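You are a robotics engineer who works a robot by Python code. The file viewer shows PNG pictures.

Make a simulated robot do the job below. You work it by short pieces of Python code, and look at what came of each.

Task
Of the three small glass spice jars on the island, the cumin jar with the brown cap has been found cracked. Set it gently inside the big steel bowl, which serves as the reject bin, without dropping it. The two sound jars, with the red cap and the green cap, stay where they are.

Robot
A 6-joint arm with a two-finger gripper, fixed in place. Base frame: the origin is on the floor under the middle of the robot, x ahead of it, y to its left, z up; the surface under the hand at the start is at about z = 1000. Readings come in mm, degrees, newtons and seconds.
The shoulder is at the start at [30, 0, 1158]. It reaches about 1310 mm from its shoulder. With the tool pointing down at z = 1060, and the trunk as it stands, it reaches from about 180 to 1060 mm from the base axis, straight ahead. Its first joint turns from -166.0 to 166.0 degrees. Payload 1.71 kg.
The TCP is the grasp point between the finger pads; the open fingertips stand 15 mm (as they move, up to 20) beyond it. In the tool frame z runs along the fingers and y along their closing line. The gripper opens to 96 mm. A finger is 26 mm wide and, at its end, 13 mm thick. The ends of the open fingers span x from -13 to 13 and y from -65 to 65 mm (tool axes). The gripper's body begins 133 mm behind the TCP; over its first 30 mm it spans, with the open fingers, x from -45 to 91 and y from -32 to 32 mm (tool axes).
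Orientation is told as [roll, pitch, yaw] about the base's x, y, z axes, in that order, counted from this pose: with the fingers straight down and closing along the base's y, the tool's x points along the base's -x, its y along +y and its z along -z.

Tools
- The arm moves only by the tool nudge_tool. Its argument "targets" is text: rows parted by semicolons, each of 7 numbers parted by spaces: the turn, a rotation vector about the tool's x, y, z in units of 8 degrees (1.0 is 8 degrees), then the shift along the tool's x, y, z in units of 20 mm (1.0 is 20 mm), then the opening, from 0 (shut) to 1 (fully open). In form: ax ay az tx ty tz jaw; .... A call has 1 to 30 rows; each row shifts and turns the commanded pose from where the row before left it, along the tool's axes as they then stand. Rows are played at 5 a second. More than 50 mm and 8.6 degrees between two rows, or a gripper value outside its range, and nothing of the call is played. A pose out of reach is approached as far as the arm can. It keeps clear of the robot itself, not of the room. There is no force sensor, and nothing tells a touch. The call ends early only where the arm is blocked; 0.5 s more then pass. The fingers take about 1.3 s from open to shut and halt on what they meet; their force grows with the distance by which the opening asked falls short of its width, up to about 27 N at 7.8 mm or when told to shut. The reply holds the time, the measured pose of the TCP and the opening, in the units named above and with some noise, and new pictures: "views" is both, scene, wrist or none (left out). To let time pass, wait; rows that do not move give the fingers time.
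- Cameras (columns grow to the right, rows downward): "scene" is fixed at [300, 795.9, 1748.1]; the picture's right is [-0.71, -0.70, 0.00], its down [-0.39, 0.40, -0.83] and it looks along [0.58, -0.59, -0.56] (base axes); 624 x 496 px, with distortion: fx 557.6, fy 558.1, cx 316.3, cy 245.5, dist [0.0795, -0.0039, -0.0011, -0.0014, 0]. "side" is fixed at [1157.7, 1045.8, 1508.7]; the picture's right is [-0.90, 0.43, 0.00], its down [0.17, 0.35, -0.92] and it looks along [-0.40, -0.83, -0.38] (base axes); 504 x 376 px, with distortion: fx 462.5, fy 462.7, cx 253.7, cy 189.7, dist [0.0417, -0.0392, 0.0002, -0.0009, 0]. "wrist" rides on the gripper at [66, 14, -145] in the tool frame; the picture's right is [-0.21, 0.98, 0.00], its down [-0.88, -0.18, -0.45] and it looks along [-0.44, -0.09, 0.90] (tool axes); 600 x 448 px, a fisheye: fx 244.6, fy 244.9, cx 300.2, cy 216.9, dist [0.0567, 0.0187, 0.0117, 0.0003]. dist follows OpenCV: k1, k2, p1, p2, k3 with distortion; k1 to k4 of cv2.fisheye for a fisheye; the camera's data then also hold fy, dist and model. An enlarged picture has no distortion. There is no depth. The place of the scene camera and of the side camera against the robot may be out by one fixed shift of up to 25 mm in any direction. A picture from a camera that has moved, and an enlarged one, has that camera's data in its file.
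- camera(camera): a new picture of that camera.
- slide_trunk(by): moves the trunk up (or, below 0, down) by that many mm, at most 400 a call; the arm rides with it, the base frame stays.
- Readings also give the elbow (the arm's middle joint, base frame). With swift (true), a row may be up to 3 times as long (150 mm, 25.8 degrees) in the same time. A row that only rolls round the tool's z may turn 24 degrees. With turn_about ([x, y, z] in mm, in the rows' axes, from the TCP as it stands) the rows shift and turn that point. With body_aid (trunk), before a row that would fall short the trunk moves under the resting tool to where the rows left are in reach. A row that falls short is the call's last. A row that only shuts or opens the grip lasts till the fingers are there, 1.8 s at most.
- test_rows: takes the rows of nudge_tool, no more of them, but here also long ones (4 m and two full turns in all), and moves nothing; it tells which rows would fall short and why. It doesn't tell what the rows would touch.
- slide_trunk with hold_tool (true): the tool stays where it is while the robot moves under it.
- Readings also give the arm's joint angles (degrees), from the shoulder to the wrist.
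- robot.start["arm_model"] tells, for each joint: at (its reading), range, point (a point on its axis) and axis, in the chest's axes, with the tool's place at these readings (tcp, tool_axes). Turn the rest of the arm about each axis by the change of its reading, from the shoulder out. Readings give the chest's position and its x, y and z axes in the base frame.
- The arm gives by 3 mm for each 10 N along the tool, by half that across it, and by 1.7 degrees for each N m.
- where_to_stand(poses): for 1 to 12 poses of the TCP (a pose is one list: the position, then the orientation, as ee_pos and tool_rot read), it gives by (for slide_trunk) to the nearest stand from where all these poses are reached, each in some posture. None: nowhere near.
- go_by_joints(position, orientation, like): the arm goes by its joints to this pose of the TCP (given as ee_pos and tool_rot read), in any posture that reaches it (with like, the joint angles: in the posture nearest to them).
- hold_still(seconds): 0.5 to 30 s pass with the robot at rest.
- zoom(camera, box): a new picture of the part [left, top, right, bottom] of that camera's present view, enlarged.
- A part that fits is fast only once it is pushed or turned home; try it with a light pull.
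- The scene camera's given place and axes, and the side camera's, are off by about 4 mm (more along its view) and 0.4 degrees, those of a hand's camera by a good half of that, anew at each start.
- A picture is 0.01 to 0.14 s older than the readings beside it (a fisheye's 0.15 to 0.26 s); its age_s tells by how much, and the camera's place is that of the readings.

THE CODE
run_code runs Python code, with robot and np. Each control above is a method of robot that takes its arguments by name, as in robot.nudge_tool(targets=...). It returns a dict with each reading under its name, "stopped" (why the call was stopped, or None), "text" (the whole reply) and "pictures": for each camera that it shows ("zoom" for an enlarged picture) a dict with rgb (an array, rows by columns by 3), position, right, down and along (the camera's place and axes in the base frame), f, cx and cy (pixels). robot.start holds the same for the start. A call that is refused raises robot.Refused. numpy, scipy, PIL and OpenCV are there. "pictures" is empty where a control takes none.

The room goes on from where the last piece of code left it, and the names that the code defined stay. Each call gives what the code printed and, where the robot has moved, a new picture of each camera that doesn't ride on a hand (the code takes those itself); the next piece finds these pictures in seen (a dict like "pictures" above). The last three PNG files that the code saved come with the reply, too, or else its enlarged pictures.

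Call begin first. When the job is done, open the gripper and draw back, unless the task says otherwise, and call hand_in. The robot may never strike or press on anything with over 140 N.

Request:
begin()

```text
The code runs in /workdir/runs/start0.
time: 0.0
ee_pos: [478.5, 304.8, 1359.9]
tool_rot: [0.1, 0.1, 0.0]
width: 96.0
joint angles: [-35.6, -4.3, 0.0, 94.6, -0.4, 89.3, 35.6]
elbow: [-1.4, -20.4, 1655.5]
trunk travel left (down, up): [-325.0, 65.0]
chest position: [16.7, 0.7, 1156.9]
chest axes: [[0.9999, 0.0001, -0.0156], [-0.0001, 1.0, -0.0001], [0.0156, 0.0001, 0.9999]]
at 0 s; pictures: scene, side
```

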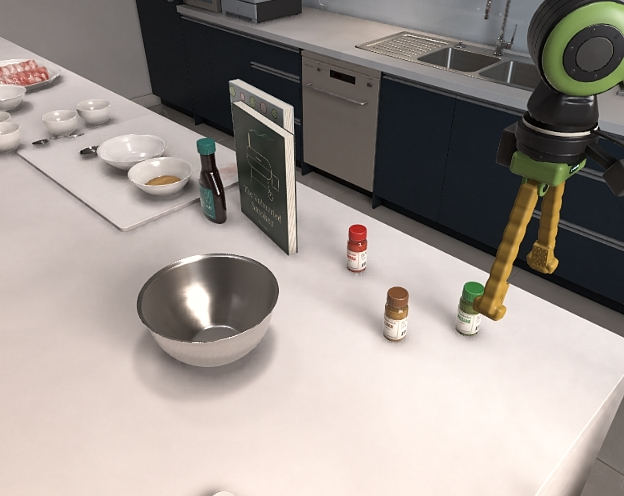

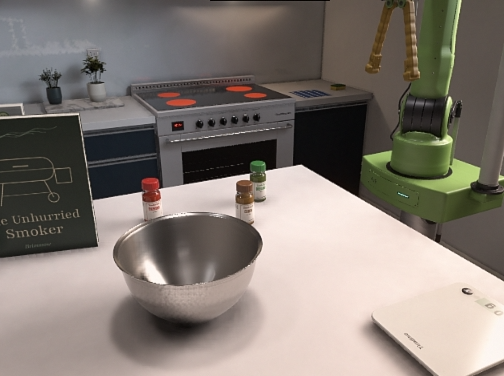

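```python
from PIL import Image
print(robot.start.keys())
print(robot.start['text'])
print(robot.start['arm_model'])
for k,p in robot.start['pictures'].items():
    print(k,{a:b for a,b in p.items() if a!='rgb'})
w=robot.camera(camera='wrist')
p=w['pictures']['wrist']; print({a:b for a,b in p.items() if a!='rgb'})
Image.fromarray(p['rgb']).resize((1200,896)).save('w.png')
z1=robot.zoom(camera='scene',box=[320,200,520,360])
p=z1['pictures']['zoom']; print({a:b for a,b in p.items() if a!='rgb'}, p['rgb'].shape)
Image.fromarray(p['rgb']).save('z1.png')
z2=robot.zoom(camera='side',box=[90,140,300,340])
p=z2['pictures']['zoom']; print({a:b for a,b in p.items() if a!='rgb'}, p['rgb'].shape)
Image.fromarray(p['rgb']).save('z2.png')
```

```text
dict_keys(['stopped', 'text', 'time', 'ee_pos', 'tool_rot', 'width', 'joint angles', 'elbow', 'trunk travel left (down, up)', 'chest position', 'chest axes', 'pictures', 'arm_model'])
time: 0.0
ee_pos: [478.5, 304.8, 1359.9]
tool_rot: [0.1, 0.1, 0.0]
width: 96.0
joint angles: [-35.6, -4.3, 0.0, 94.6, -0.4, 89.3, 35.6]
elbow: [-1.4, -20.4, 1655.5]
trunk travel left (down, up): [-325.0, 65.0]
chest position: [16.7, 0.7, 1156.9]
chest axes: [[0.9999, 0.0001, -0.0156], [-0.0001, 1.0, -0.0001], [0.0156, 0.0001, 0.9999]]
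{'at': [-35.62, -4.27, 0.0, 94.57, -0.43, 89.29, 35.61], 'range': [[-164.0, 164.0], [-52.0, 84.0], [0.0, 0.0], [28.0, 167.0], [-164.0, 164.0], [-115.0, 115.0], [-172.0, 172.0]], 'point': [[14.7, -0.1, -177.4], [11.9, -0.1, 0.6], [0.5, -6.6, 149.8], [-26.0, -21.7, 497.9], [347.9, 245.8, 467.0], [429.2, 304.1, 468.3], [431.1, 304.1, 403.3]], 'axis': [[0.0156, 0.0001, -0.9999], [0.0, 0.0, 0.0], [0.0, 0.0, 0.0], [0.0, 0.0, 0.0], [0.8128, 0.5825, 0.0127], [-0.5823, 0.8128, -0.0166], [0.0301, 0.0011, -0.9996]], 'slides': [False, False, False, False, False, False, False], 'tcp': [436.7, 304.4, 216.4], 'tool_axes': [[-0.9996, -0.0002, -0.0301], [-0.0002, 1.0, 0.0011], [0.0301, 0.0011, -0.9996]]}
scene {'position': array([ 300. ,  795.9, 1748.1]), 'right': array([-0.7126, -0.7015,  0.    ]), 'down': array([-0.3937,  0.4   , -0.8276]), 'along': array([ 0.5806, -0.5898, -0.5613]), 'f': 557.6, 'cx': 316.3, 'cy': 245.5, 'fy': 558.1, 'dist': array([ 0.0795, -0.0039, -0.0011, -0.0014,  0.    ]), 'model': 'radial', 'age_s': 0.066}
wrist {'position': array([ 412.6,  317.7, 1504.9]), 'right': array([0.2053, 0.9787, 0.0011]), 'down': array([ 0.877 , -0.1845,  0.4437]), 'along': array([ 0.4344, -0.0902, -0.8962]), 'f': 244.6, 'cx': 300.2, 'cy': 216.9, 'fy': 244.9, 'dist': array([0.0567, 0.0187, 0.0117, 0.0003]), 'model': 'fisheye', 'age_s': 0.178}
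side {'position': array([1157.7, 1045.8, 1508.7]), 'right': array([-0.9004,  0.435 ,  0.    ]), 'down': array([ 0.167 ,  0.3457, -0.9234]), 'along': array([-0.4016, -0.8314, -0.3839]), 'f': 462.5, 'cx': 253.7, 'cy': 189.7, 'fy': 462.7, 'dist': array([ 0.0417, -0.0392,  0.0002, -0.0009,  0.    ]), 'model': 'radial', 'age_s': 0.066}
{'position': array([ 412.6,  317.7, 1504.9]), 'right': array([0.2053, 0.9787, 0.0011]), 'down': array([ 0.877 , -0.1845,  0.4437]), 'along': array([ 0.4344, -0.0902, -0.8962]), 'f': 244.6, 'cx': 300.2, 'cy': 216.9, 'fy': 244.9, 'dist': array([0.0567, 0.0187, 0.0117, 0.0003]), 'model': 'fisheye', 'age_s': 0.178}
{'position': array([ 300. ,  795.9, 1748.1]), 'right': array([-0.7126, -0.7015,  0.    ]), 'down': array([-0.3937,  0.4   , -0.8276]), 'along': array([ 0.5806, -0.5898, -0.5613]), 'f': 1736.2, 'cx': -8.1, 'cy': 141.4, 'age_s': 0.066} (497, 624, 3)
{'position': array([1157.7, 1045.8, 1508.7]), 'right': array([-0.9004,  0.435 ,  0.    ]), 'down': array([ 0.167 ,  0.3457, -0.9234]), 'along': array([-0.4016, -0.8314, -0.3839]), 'f': 873.7, 'cx': 361.9, 'cy': 93.8, 'age_s': 0.066} (376, 504, 3)
at 0 s; pictures: w.png, z1.png, z2.png
```

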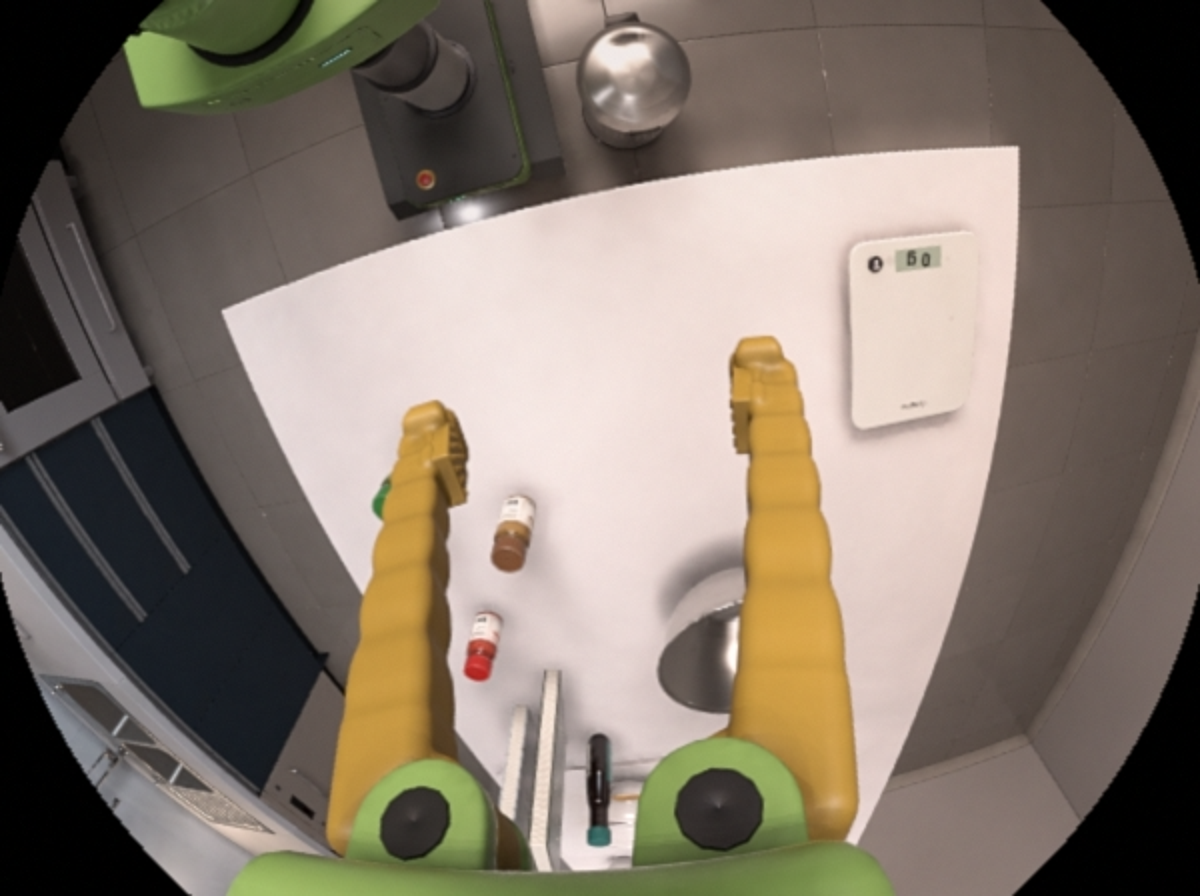

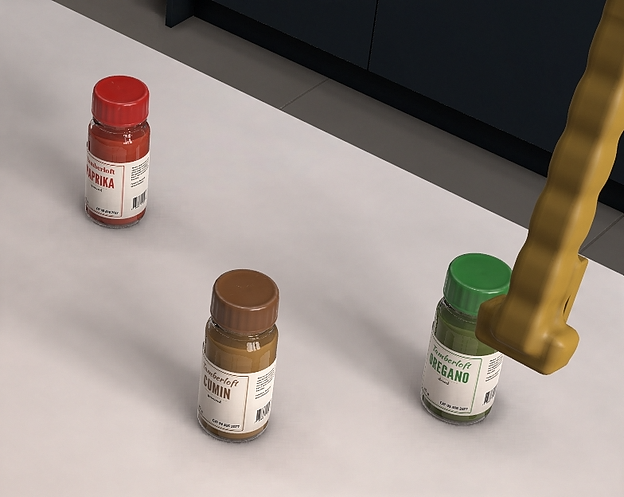

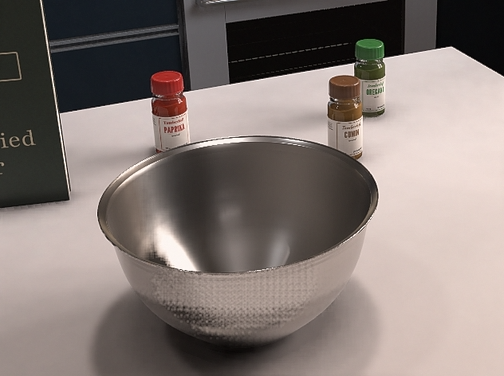

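```python
import cv2
from scipy.spatial.transform import Rotation as Rot
from scipy.optimize import least_squares
def K(p): return np.array([[p['f'],0,p['cx']],[0,p.get('fy',p['f']),p['cy']],[0,0,1.]])
def Rc(p): return np.array([p['right'],p['down'],p['along']])
def ray(p,u,v):
    pt=np.array([[[u,v]]],float)
    if p.get('model')=='fisheye': n=cv2.fisheye.undistortPoints(pt,K(p),np.array(p['dist']))[0,0]
    elif p.get('model')=='radial': n=cv2.undistortPoints(pt,K(p),np.array(p['dist']))[0,0]
    else: n=[(u-p['cx'])/p['f'],(v-p['cy'])/p['f']]
    d=Rc(p).T@np.array([n[0],n[1],1]); return np.array(p['position'],float),d/np.linalg.norm(d)
def proj(p,X):
    X=np.atleast_2d(X).astype(float); c=(X-p['position'])@Rc(p).T
    if p.get('model')=='fisheye': return cv2.fisheye.projectPoints(c[None],np.zeros(3),np.zeros(3),K(p),np.array(p['dist']))[0][0]
    if p.get('model')=='radial': return cv2.projectPoints(c,np.zeros(3),np.zeros(3),K(p),np.array(p['dist']))[0][:,0]
    return np.c_[c[:,0]/c[:,2]*p['f']+p['cx'],c[:,1]/c[:,2]*p['f']+p['cy']]
def tri(rs):
    A=np.zeros((3,3));b=np.zeros(3)
    for o,d in rs:
        M=np.eye(3)-np.outer(d,d);A+=M;b+=M@o
    X=np.linalg.solve(A,b); return X,[round(float(np.linalg.norm(np.cross(X-o,d))),1) for o,d in rs]
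def onz(p,u,v,z):
    o,d=ray(p,u,v); return o+d*(z-o[2])/d[2]
Z1=z1['pictures']['zoom'];Z2=z2['pictures']['zoom'];W=w['pictures']['wrist']
S=robot.start['pictures']['scene'];D=robot.start['pictures']['side']
print('cumin',tri([ray(Z1,246,289),ray(Z2,344,80)]),tri([ray(Z1,246,289),ray(Z2,344,80),ray(W,254.5,279)]))
print('red',tri([ray(Z1,121,88),ray(Z2,167,76)]),tri([ray(Z1,121,88),ray(Z2,167,76),ray(W,239,335)]))
print('green',tri([ray(Z1,479,272),ray(Z2,370,44)]))
print(onz(Z1,233,420,1000))
z3=robot.zoom(camera='scene',box=[120,235,300,380]);Z3=z3['pictures']['zoom'];Image.fromarray(Z3['rgb']).resize((1248,994),Image.LANCZOS).save('z3.png')
z4=robot.zoom(camera='side',box=[100,195,280,330]);Z4=z4['pictures']['zoom'];Image.fromarray(Z4['rgb']).resize((1008,752),Image.LANCZOS).save('z4.png')
print(Z3['rgb'].shape,Z4['rgb'].shape)
```

```text
cumin (array([ 743.70845971,  136.09254803, 1113.09496917]), [1.6, 1.6]) (array([ 740.16111005,  142.49139597, 1110.99651517]), [7.8, 5.5, 12.6])
red (array([ 936.13169997,   24.71985811, 1113.10193931]), [2.9, 2.9]) (array([ 932.70939401,   31.98257131, 1109.21289097]), [10.5, 4.9, 14.9])
green (array([ 655.56309662,   29.03281462, 1113.30417798]), [2.3, 2.3])
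[ 751.02402875  124.40167298 1000.        ]
(497, 624, 3) (376, 504, 3)
at 0 s; pictures: z3.png, z4.png
```

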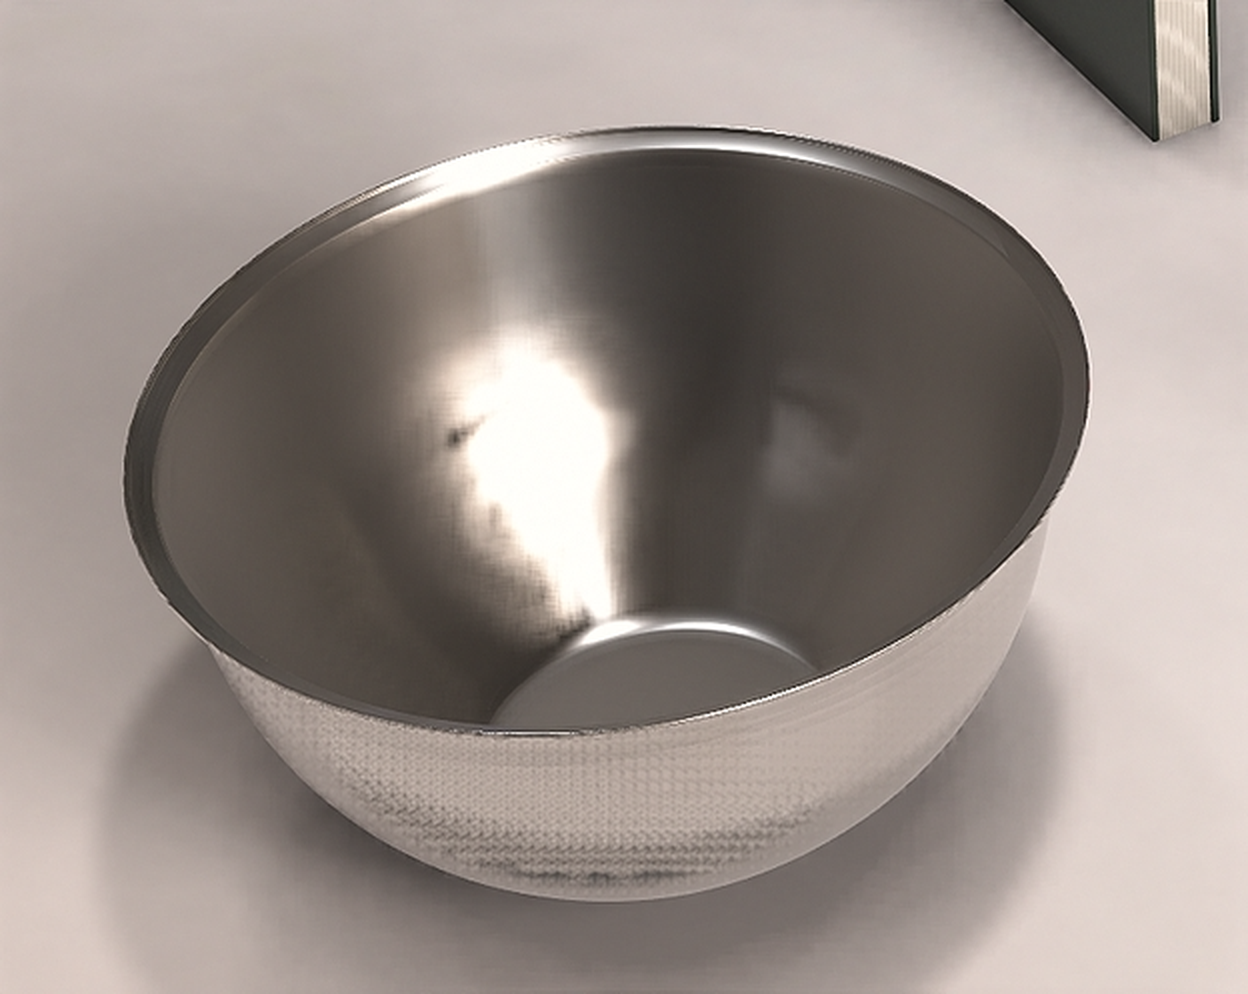

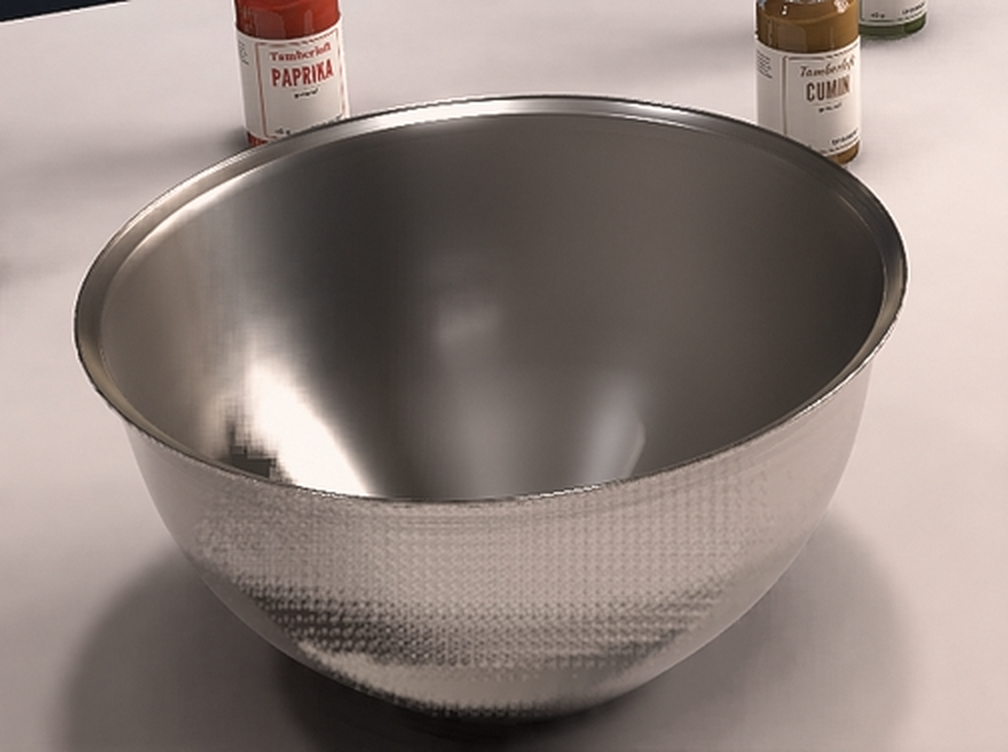

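```python
r3=np.array([(124,485),(145,385),(215,285),(330,208),(480,150),(670,125),(850,148),(1000,225),(1070,310),(1090,390),(1070,480),(1000,570),(880,652),(720,712),(540,737),(380,722),(240,668),(155,585)])/2-0.25
r4=np.array([(75,325),(100,250),(180,183),(300,131),(420,103),(540,95),(680,107),(800,145),(880,200),(908,268),(880,345),(800,415),(680,470),(560,496),(440,502),(300,489),(180,454),(105,398)])/2-0.25
def circ_res(x,views):
    out=[]
    for p,pts in views:
        for u,v in pts:
            X=onz(p,u,v,x[2]); out.append(np.hypot(X[0]-x[0],X[1]-x[1])-x[3])
    return np.array(out)
f=least_squares(circ_res,[900,450,1120,130],args=([(Z3,r3),(Z4,r4)],));print(f.x,np.round(f.fun,1))
bowl_fix=f.x
b3=np.array([(490,722),(530,675),(600,635),(680,622),(760,635),(818,670)])/2
for z in (1000,1010,1020):
    g=least_squares(lambda x:circ_res([x[0],x[1],z,x[2]],[(Z3,b3)]),[f.x[0],f.x[1],50]);print(z,g.x)
print(robot.where_to_stand(poses=[[740,140,1080,0,0,0],[740,140,1260,0,0,0],[f.x[0],f.x[1],1260,0,0,0],[f.x[0],f.x[1],1080,0,0,0]])['text'])
```

```text
[ 963.19956336  389.55905275 1132.96178243  120.94946463] [-3.2 -1.3  2.3  3.1  4.8  5.2  4.2  1.6  1.2  1.3  1.1 -0.6 -2.5 -3.6
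 -3.8 -3.8 -3.5 -3.8 -3.2 -3.1 -3.9 -4.1 -2.7 -2.5 -0.9  0.6  3.3  3.9
  3.8  3.9  4.4  3.3  1.2 -0.2 -0.5 -2.2]
1000 [977.23404425 378.16332934  49.4533207 ]
1010 [968.18132349 383.74729764  48.79226839]
1020 [959.12860259 389.33126601  48.13121617]
by: None
at 0 s; pictures: scene, side
```

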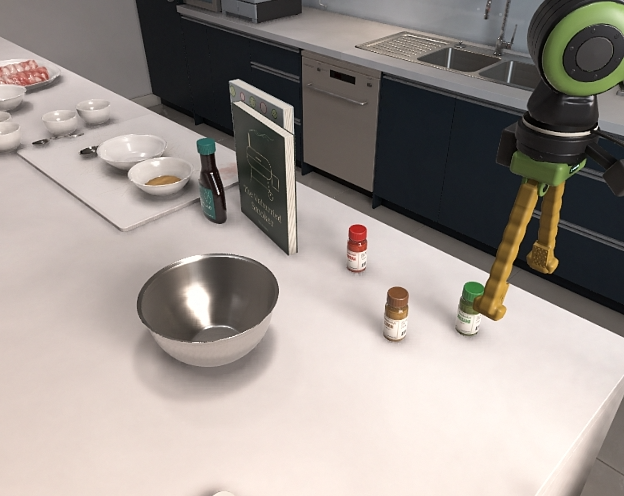

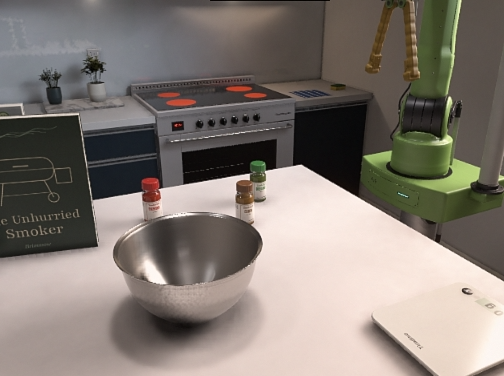

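```python
R0=np.diag([-1.,1,-1])
def Rof(rpy): return Rot.from_euler('xyz',rpy,degrees=True).as_matrix()@R0
for t in (10,15,20,25):
    print(t,robot.where_to_stand(poses=[[740,140,1070,0,-t,11],[740,140,1260,0,-t,11],[963,392,1260,0,-t,22],[963,392,1070,0,-t,22]])['text'])
cmd={'p':np.array(robot.start['ee_pos'],float),'R':Rof(robot.start['tool_rot']),'j':1.0}
last=robot.start
def rows_to(p0,Ra,p1,Rb,jaw,step=20,astep=4,ease=True):
    p1=np.array(p1,float)
    rv=Rot.from_matrix(Ra.T@Rb).as_rotvec(); ang=np.degrees(np.linalg.norm(rv))
    n=max(1,int(np.ceil(max(np.linalg.norm(p1-p0)/step,ang/astep))))
    if ease and n>=2:
        n=min(30,n+3)
        wts=np.minimum(1,np.minimum(np.arange(1,n+1),np.arange(n,0,-1))/3.); s=np.r_[0,np.cumsum(wts)/wts.sum()]
    else: s=np.linspace(0,1,n+1)
    rows=[]
    for a,b in zip(s[:-1],s[1:]):
        Rk=Ra@Rot.from_rotvec(rv*a).as_matrix()
        d=Rk.T@((p1-p0)*(b-a))/20; r=np.degrees(rv*(b-a))/8
        rows.append(' '.join('%.5f'%v for v in [*r,*d,jaw]))
    return rows
def show(r): print({k:r[k] for k in ('stopped','time','ee_pos','tool_rot','width','joint angles','trunk travel left (down, up)') if k in r})
def move(p,rpy,jaw=None,step=20,astep=4,test=False,frm='meas',**kw):
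    global last
    jaw=cmd['j'] if jaw is None else jaw
    if frm=='meas': p0=np.array(last['ee_pos'],float);Ra=Rof(last['tool_rot'])
    else: p0=cmd['p'];Ra=cmd['R']
    rows=rows_to(p0,Ra,p,Rof(rpy),jaw,step,astep)
    assert len(rows)<=30
    if test:
        print(robot.test_rows(targets='; '.join(rows))['text']);return
    r=robot.nudge_tool(targets='; '.join(rows),**kw); last=r
    cmd.update(p=np.array(p,float),R=Rof(rpy),j=jaw); show(r); return r
move([660,130,1260],[0,-15,11],test=True)
```

```text
10 by: None
15 by: None
20 by: 0.0
25 by: 0.0
every row is in reach
at 0 s; pictures: scene, side
```

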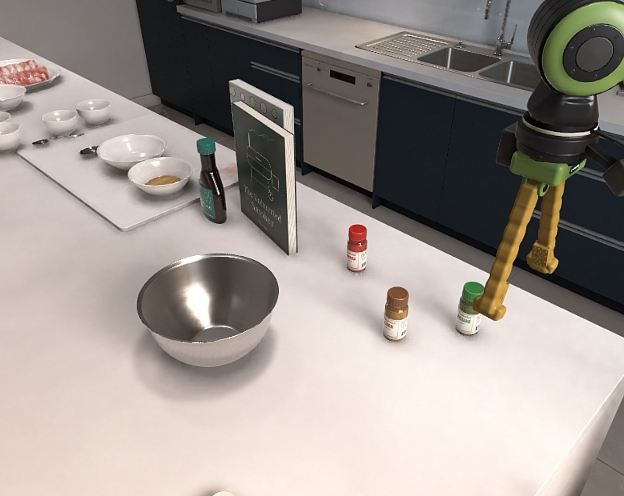

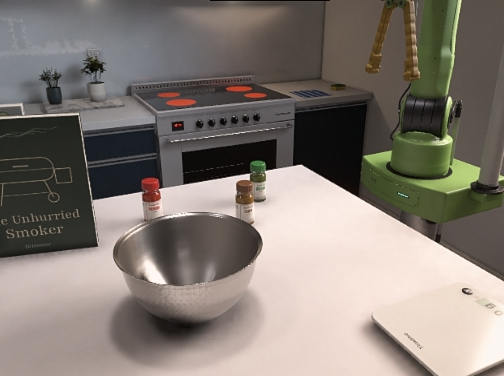

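```python
views={}
def wshot(name,save=True):
    r=robot.camera(camera='wrist');p=r['pictures']['wrist'];views[name]=p
    if save: Image.fromarray(p['rgb']).resize((1200,896),Image.LANCZOS).save(name+'.png')
    return p
move([800,330,1280],[0,-22,22],step=25)
robot.hold_still(seconds=0.5)
wshot('b1')
move([960,392,1250],[0,-22,22],test=True)
```

```text
{'stopped': None, 'time': 4.6, 'ee_pos': [799.5, 329.5, 1280.8], 'tool_rot': [-0.2, -22.0, 22.1], 'width': 96.0, 'joint angles': [-24.1, 20.0, 0.0, 102.7, -1.3, 67.1, 2.2], 'trunk travel left (down, up)': [-325.0, 65.0]}
every row is in reach
at 5 s; pictures: scene, side, b1.png
```

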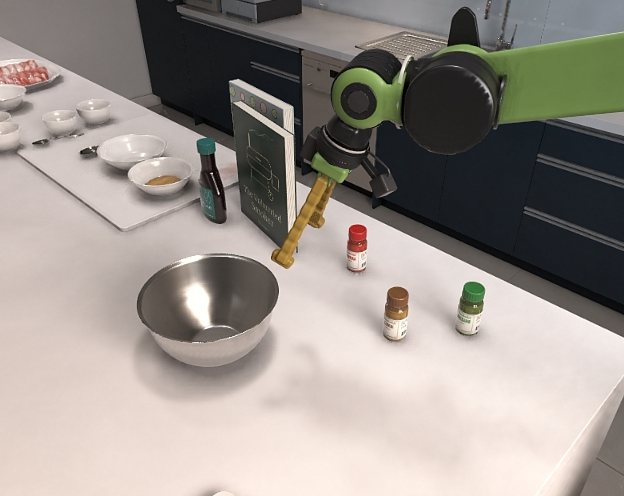

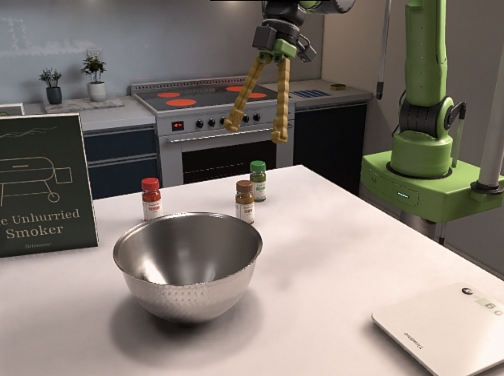

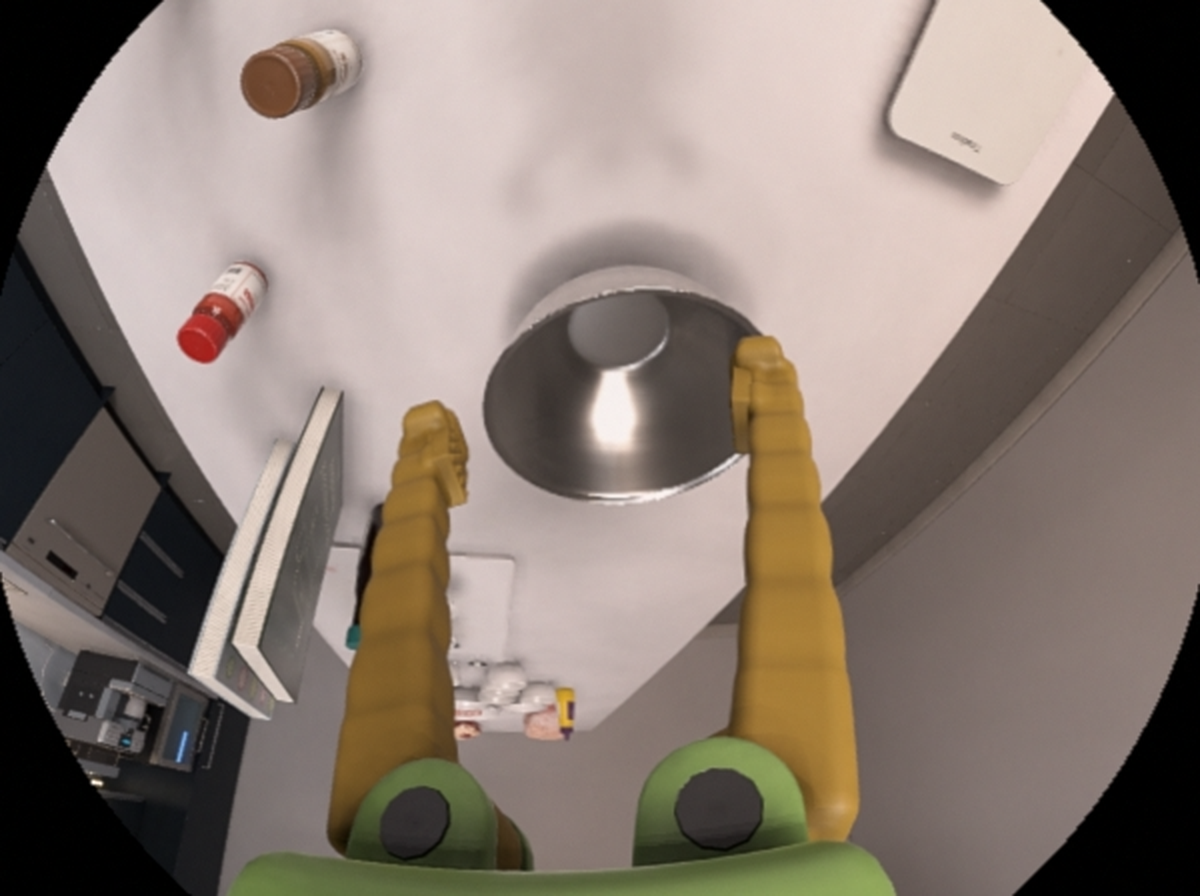

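```python
def wz(name,box,scale=2):
    r=robot.zoom(camera='wrist',box=box);p=r['pictures']['zoom'];views[name]=p
    h,w_=p['rgb'].shape[:2]
    Image.fromarray(p['rgb']).resize((w_*scale,h*scale),Image.LANCZOS).save(name+'.png')
    print(name,p['rgb'].shape,{a:b for a,b in p.items() if a!='rgb'});return p
wz('b1z',[220,115,400,265])
move([960,395,1240],[0,-22,22],step=20)
robot.hold_still(seconds=0.5)
wshot('b2')
```

```text
b1z (600, 600, 3) {'position': array([ 685.5,  300.1, 1389.1]), 'right': array([-0.1897,  0.9789,  0.0761]), 'down': array([0.6659, 0.0713, 0.7427]), 'along': array([ 0.7215,  0.1916, -0.6653]), 'f': 745.2, 'cx': 264.7, 'cy': 393.2, 'age_s': 0.157}
{'stopped': None, 'time': 7.8, 'ee_pos': [958.3, 393.7, 1239.2], 'tool_rot': [-0.2, -22.0, 22.1], 'width': 96.0, 'joint angles': [-23.6, 41.9, 0.0, 95.2, -1.0, 67.1, 1.7], 'trunk travel left (down, up)': [-325.0, 65.0]}
at 8 s; pictures: scene, side, b1z.png, b2.png
```

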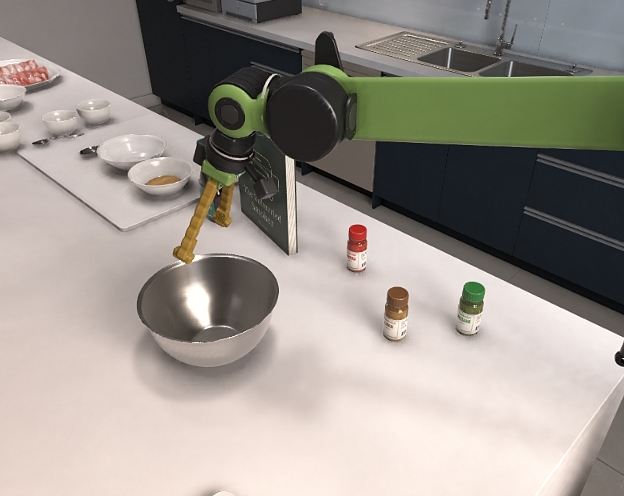

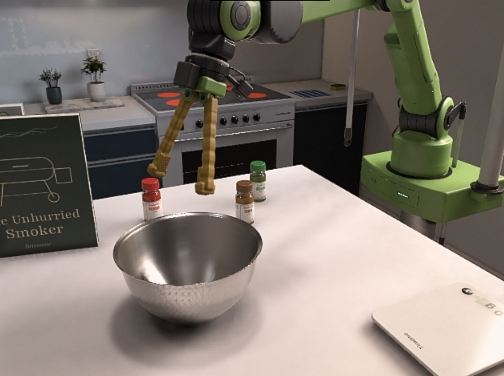

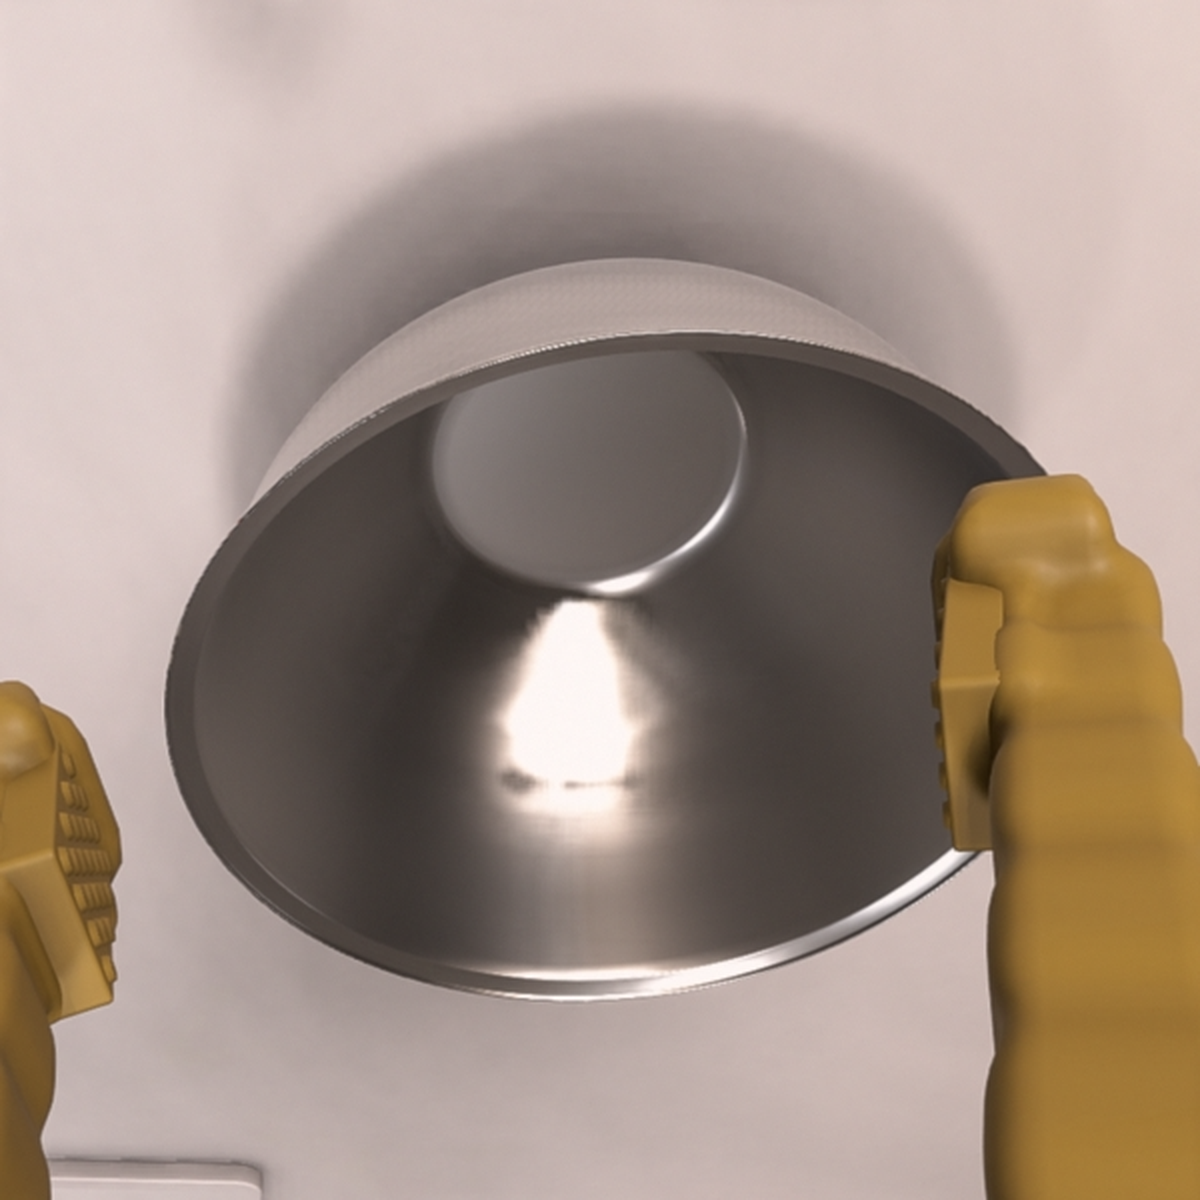

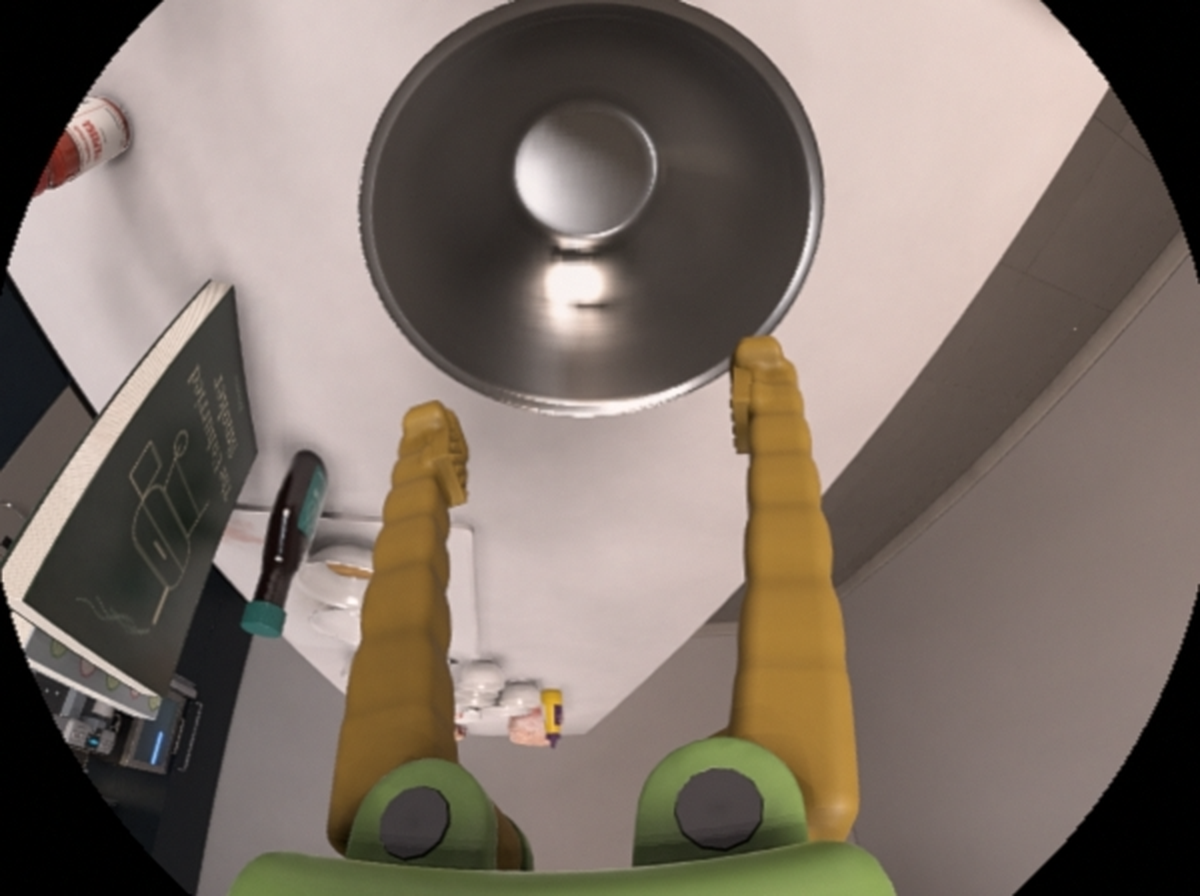

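```python
def px(a): return np.array(a,float)/2-0.25
rb1=px([(165,710),(190,597),(255,505),(380,408),(530,352),(690,329),(850,350),(980,412),(185,810),(260,903),(400,975),(570,1001),(740,980),(900,918)])
rb2=px([(359,205),(375,130),(430,52),(490,10),(700,10),(770,65),(815,145),(824,195),(810,265),(775,327),(700,386),(590,416),(490,399),(410,340),(372,275)])
f=least_squares(circ_res,[950,400,1120,120],args=([(views['b1z'],rb1),(views['b2'],rb2)],));print(f.x,np.round(f.fun,1)); rim=f.x
bb1=px([(432,460),(445,405),(450,520),(510,572),(590,588),(670,558),(728,500),(743,435),(715,365)])
bb2=px([(514,172),(535,122),(590,99),(638,120),(656,165),(635,215),(582,237),(533,218)])
g=least_squares(circ_res,[950,400,1005,50],args=([(views['b1z'],bb1),(views['b2'],bb2)],));print(g.x,np.round(g.fun,1)); bot=g.x
print('cumin cap',tri([ray(W,254.5,279),ray(views['b1'],135,42)]))
print('red cap',tri([ray(W,239,335),ray(views['b1'],99.5,171)]))
print('book corner',tri([ray(views['b1'],171.5,195.5),ray(views['b2'],116.5,143)]))
print('board corner',tri([ray(views['b1'],257,279),ray(views['b2'],236,264)]))
```

```text
[ 952.74983235  398.73373015 1124.39008745  118.38248456] [-0.8 -0.3 -0.3  0.5  0.5  1.5  1.9  1.7  0.1  0.1 -0.   1.   1.9  3.7
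 -0.2 -0.1 -0.2  0.2 -0.4 -1.4 -1.3 -0.5 -2.  -1.9 -2.4  0.   1.  -1.
 -1.2]
[ 950.0714463   398.92460251 1007.07803026   49.23847552] [-1.4 -0.3 -2.1 -1.   1.3 -0.4 -0.1 -0.   0.9  0.8 -0.   0.8  0.2 -1.2
 -1.   1.2  2.2]
cumin cap (array([ 737.26055104,  147.5562625 , 1098.6573934 ]), [0.3, 0.3])
red cap (array([ 929.80640401,   38.15319518, 1095.34917244]), [0.1, 0.1])
book corner (array([1068.77187393,  112.90165666, 1000.80316784]), [1.1, 1.1])
board corner (array([1412.90832195,  325.58746695, 1009.00128478]), [0.1, 0.1])
at 8 s; pictures: none, as the robot has not moved
```

```python
move([690,138,1190],[0,-22,11],step=22)
robot.hold_still(seconds=0.5)
p=wshot('j1')
uv=proj(p,[737,147.5,1050])[0];print(uv)
wz('j1z',[int(uv[0]-55),int(uv[1]-55),int(uv[0]+55),int(uv[1]+55)])
```

```text
{'stopped': None, 'time': 12.8, 'ee_pos': [692.0, 140.7, 1188.4], 'tool_rot': [0.5, -22.1, 10.8], 'width': 96.0, 'joint angles': [-12.5, 6.4, 0.0, 119.0, -0.4, 67.0, 1.6], 'trunk travel left (down, up)': [-325.0, 65.0]}
[296.47628405 153.32365849]
j1z (600, 600, 3) {'position': array([ 574.7,  131.8, 1297.7]), 'right': array([0.0018, 0.9966, 0.0823]), 'down': array([ 0.6691, -0.0624,  0.7406]), 'along': array([ 0.7432,  0.0537, -0.6669]), 'f': 1220.7, 'cx': 323.3, 'cy': 644.4, 'age_s': 0.179}
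at 13 s; pictures: scene, side, j1.png, j1z.png
```

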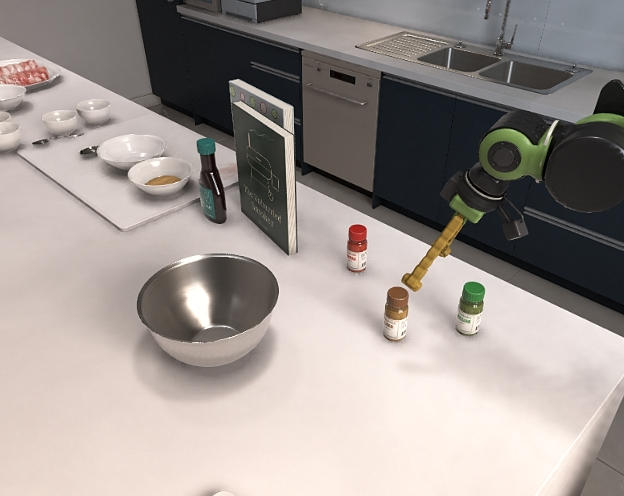

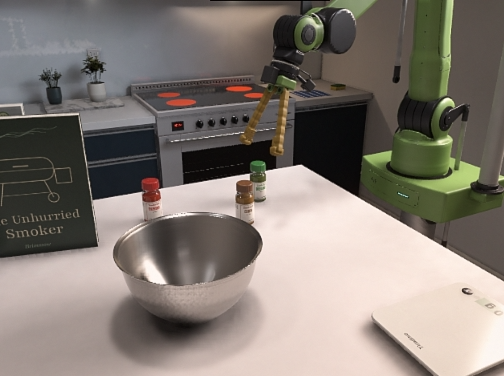

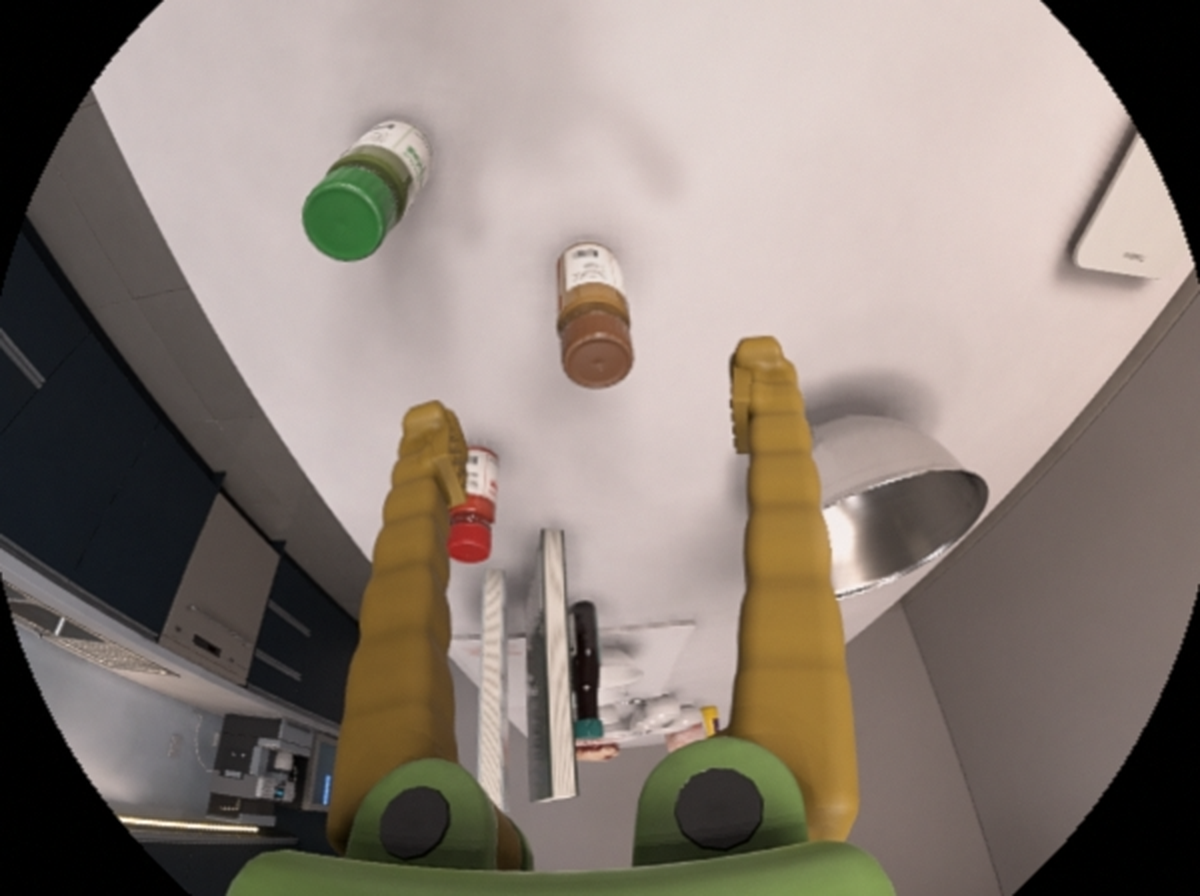

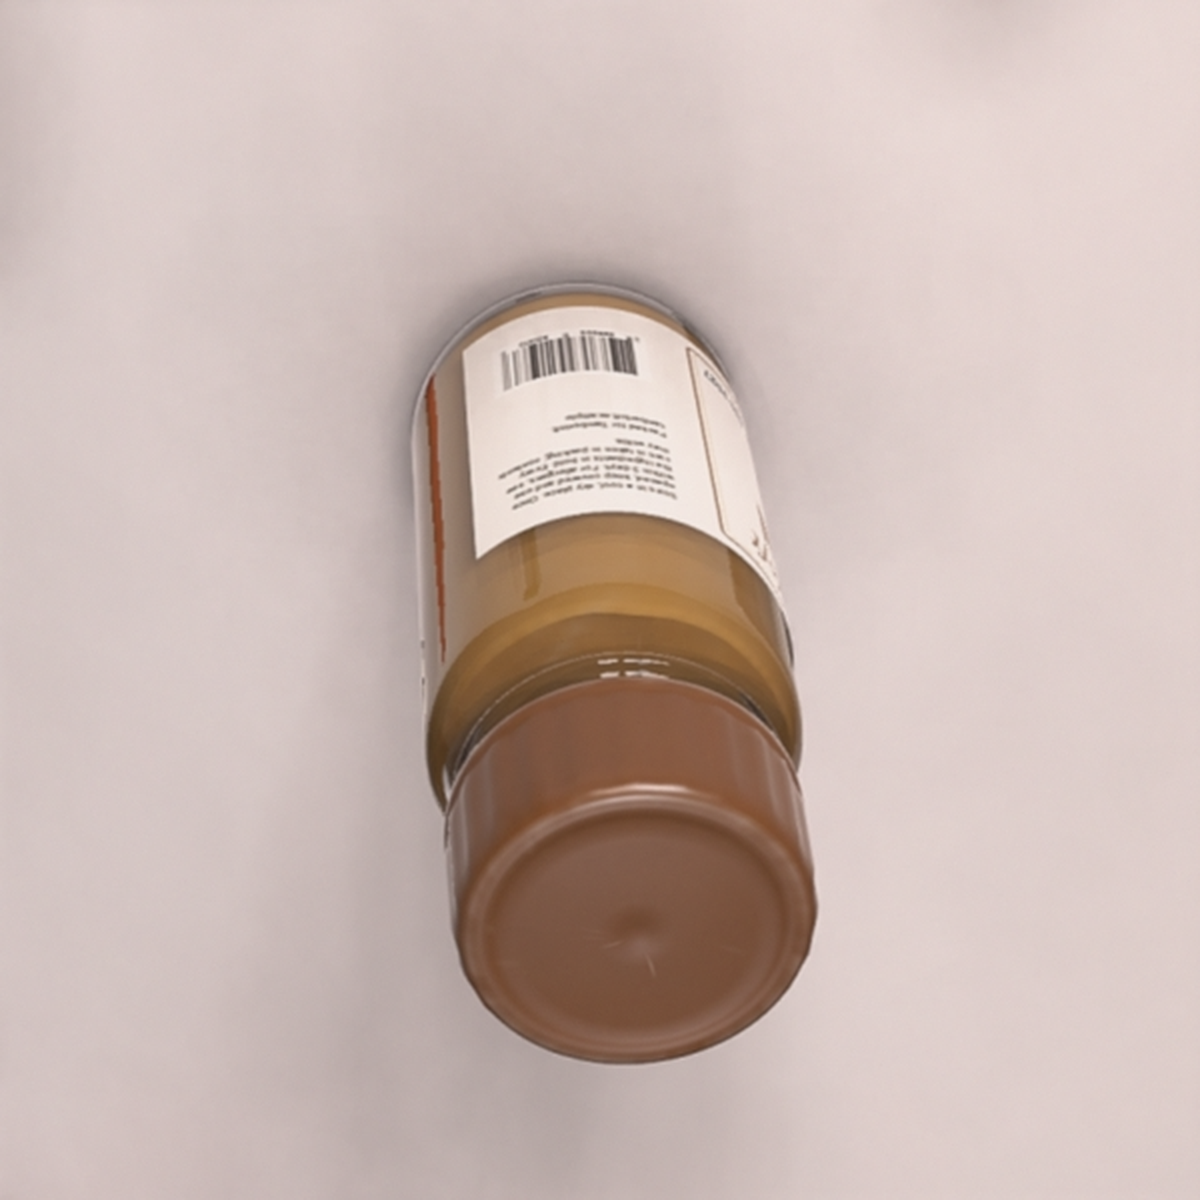

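```python
J=views['j1z']
X,e=tri([ray(W,254.5,279),ray(views['b1'],135,42),ray(J,317,467)]);print(X,e)
print(tri([ray(views['b1'],135,42),ray(J,317,467)]))
capE=px([(456,935),(480,858),(550,805),(640,786),(730,805),(795,858),(817,915),(790,990),(720,1045),(630,1064),(540,1043),(480,995)])
c=least_squares(lambda x:circ_res([x[0],x[1],X[2]-1,x[2]],[(J,capE)]),[737,147,20]);print(c.x,np.round(c.fun,1))
botE=px([(415,410),(440,355),(500,303),(580,282),(660,300),(715,350)])
for z in (998,1002,1006):
    c2=least_squares(lambda x:circ_res([x[0],x[1],z,x[2]],[(J,botE)]),[737,147,20]);print(z,c2.x)
# body width from silhouettes
for u,v in px([(420,620),(795,660)]):
    o,d=ray(J,u,v); n=np.cross(d,[0,0,1]);n/=np.linalg.norm(n); print('side dist',np.dot(np.r_[c.x[:2],0]-o,n))
# heights on the near side of the body
def zon(p,u,v,cxy,r):
    o,d=ray(p,u,v); oc=o[:2]-cxy; a=d[:2]@d[:2];b=2*oc@d[:2];cc=oc@oc-r*r; t=(-b-np.sqrt(b*b-4*a*cc))/(2*a); return o+t*d
for nm,(u,v),r in [('bottom',(580,282),21.5),('label lo',(585,307),21.5),('label hi',(610,512),21.5),('shoulder',(618,595),21.5),('cap lo',(628,678),20)]:
    print(nm,zon(J,u/2,v/2,c.x[:2],r))
```

```text
[ 737.84187033  147.2713408  1099.39780386] [1.2, 0.7, 1.8]
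(array([ 737.78499401,  147.18285773, 1100.66513943]), [1.2, 1.2])
[740.4981706  146.87646189  18.79509347] [ 0.2  0.4  0.2 -0.1 -0.4 -0.3  0.3  0.2  0.2 -0.  -0.4 -0.3]
998 [740.17920936 147.06211997  21.82978162]
1002 [737.97061133 146.85842133  21.53842653]
1006 [735.76201327 146.6547227   21.24707142]
side dist -21.547717031218287
side dist 22.15876290901747
bottom [719.02443071 147.93876848 996.66060634]
label lo [ 719.03494495  148.13342045 1003.3523144 ]
label hi [ 719.01599698  147.75179996 1051.73675011]
shoulder [ 719.00437269  147.39284479 1068.51546206]
cap lo [ 720.50580321  147.42895293 1081.74348659]
at 13 s; pictures: none, as the robot has not moved
```

```python
rpyG=[0,-22,11]
G=np.array([739,147,1056.]); tz=Rof(rpyG)[:,2]
move(G-60*tz,rpyG,step=14)
last=robot.hold_still(seconds=0.5);show(last)
p=wshot('j2')
uv=proj(p,[739,147,1060])[0];print(uv)
wz('j2z',[int(uv[0]-105),int(uv[1]-85),int(uv[0]+105),int(uv[1]+125)])
```

```text
{'stopped': None, 'time': 15.5, 'ee_pos': [715.6, 141.8, 1113.4], 'tool_rot': [-0.3, -22.0, 11.0], 'width': 96.0, 'joint angles': [-12.2, 14.3, 0.0, 128.2, -1.0, 67.2, 1.3], 'trunk travel left (down, up)': [-325.0, 65.0]}
{'stopped': None, 'time': 16.0, 'ee_pos': [715.6, 141.7, 1113.0], 'tool_rot': [-0.3, -21.9, 11.0], 'width': 96.0, 'joint angles': [-12.2, 14.4, 0.0, 128.3, -1.0, 67.2, 1.3], 'trunk travel left (down, up)': [-325.0, 65.0]}
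[301.86703648 187.64125984]
j2z (600, 600, 3) {'position': array([ 599.1,  134. , 1220.2]), 'right': array([8.000e-04, 9.974e-01, 7.260e-02]), 'down': array([ 0.6707, -0.0544,  0.7397]), 'along': array([ 0.7417,  0.048 , -0.669 ]), 'f': 622.0, 'cx': 297.3, 'cy': 330.8, 'age_s': 0.178}
at 16 s; pictures: scene, side, j2.png, j2z.png
```

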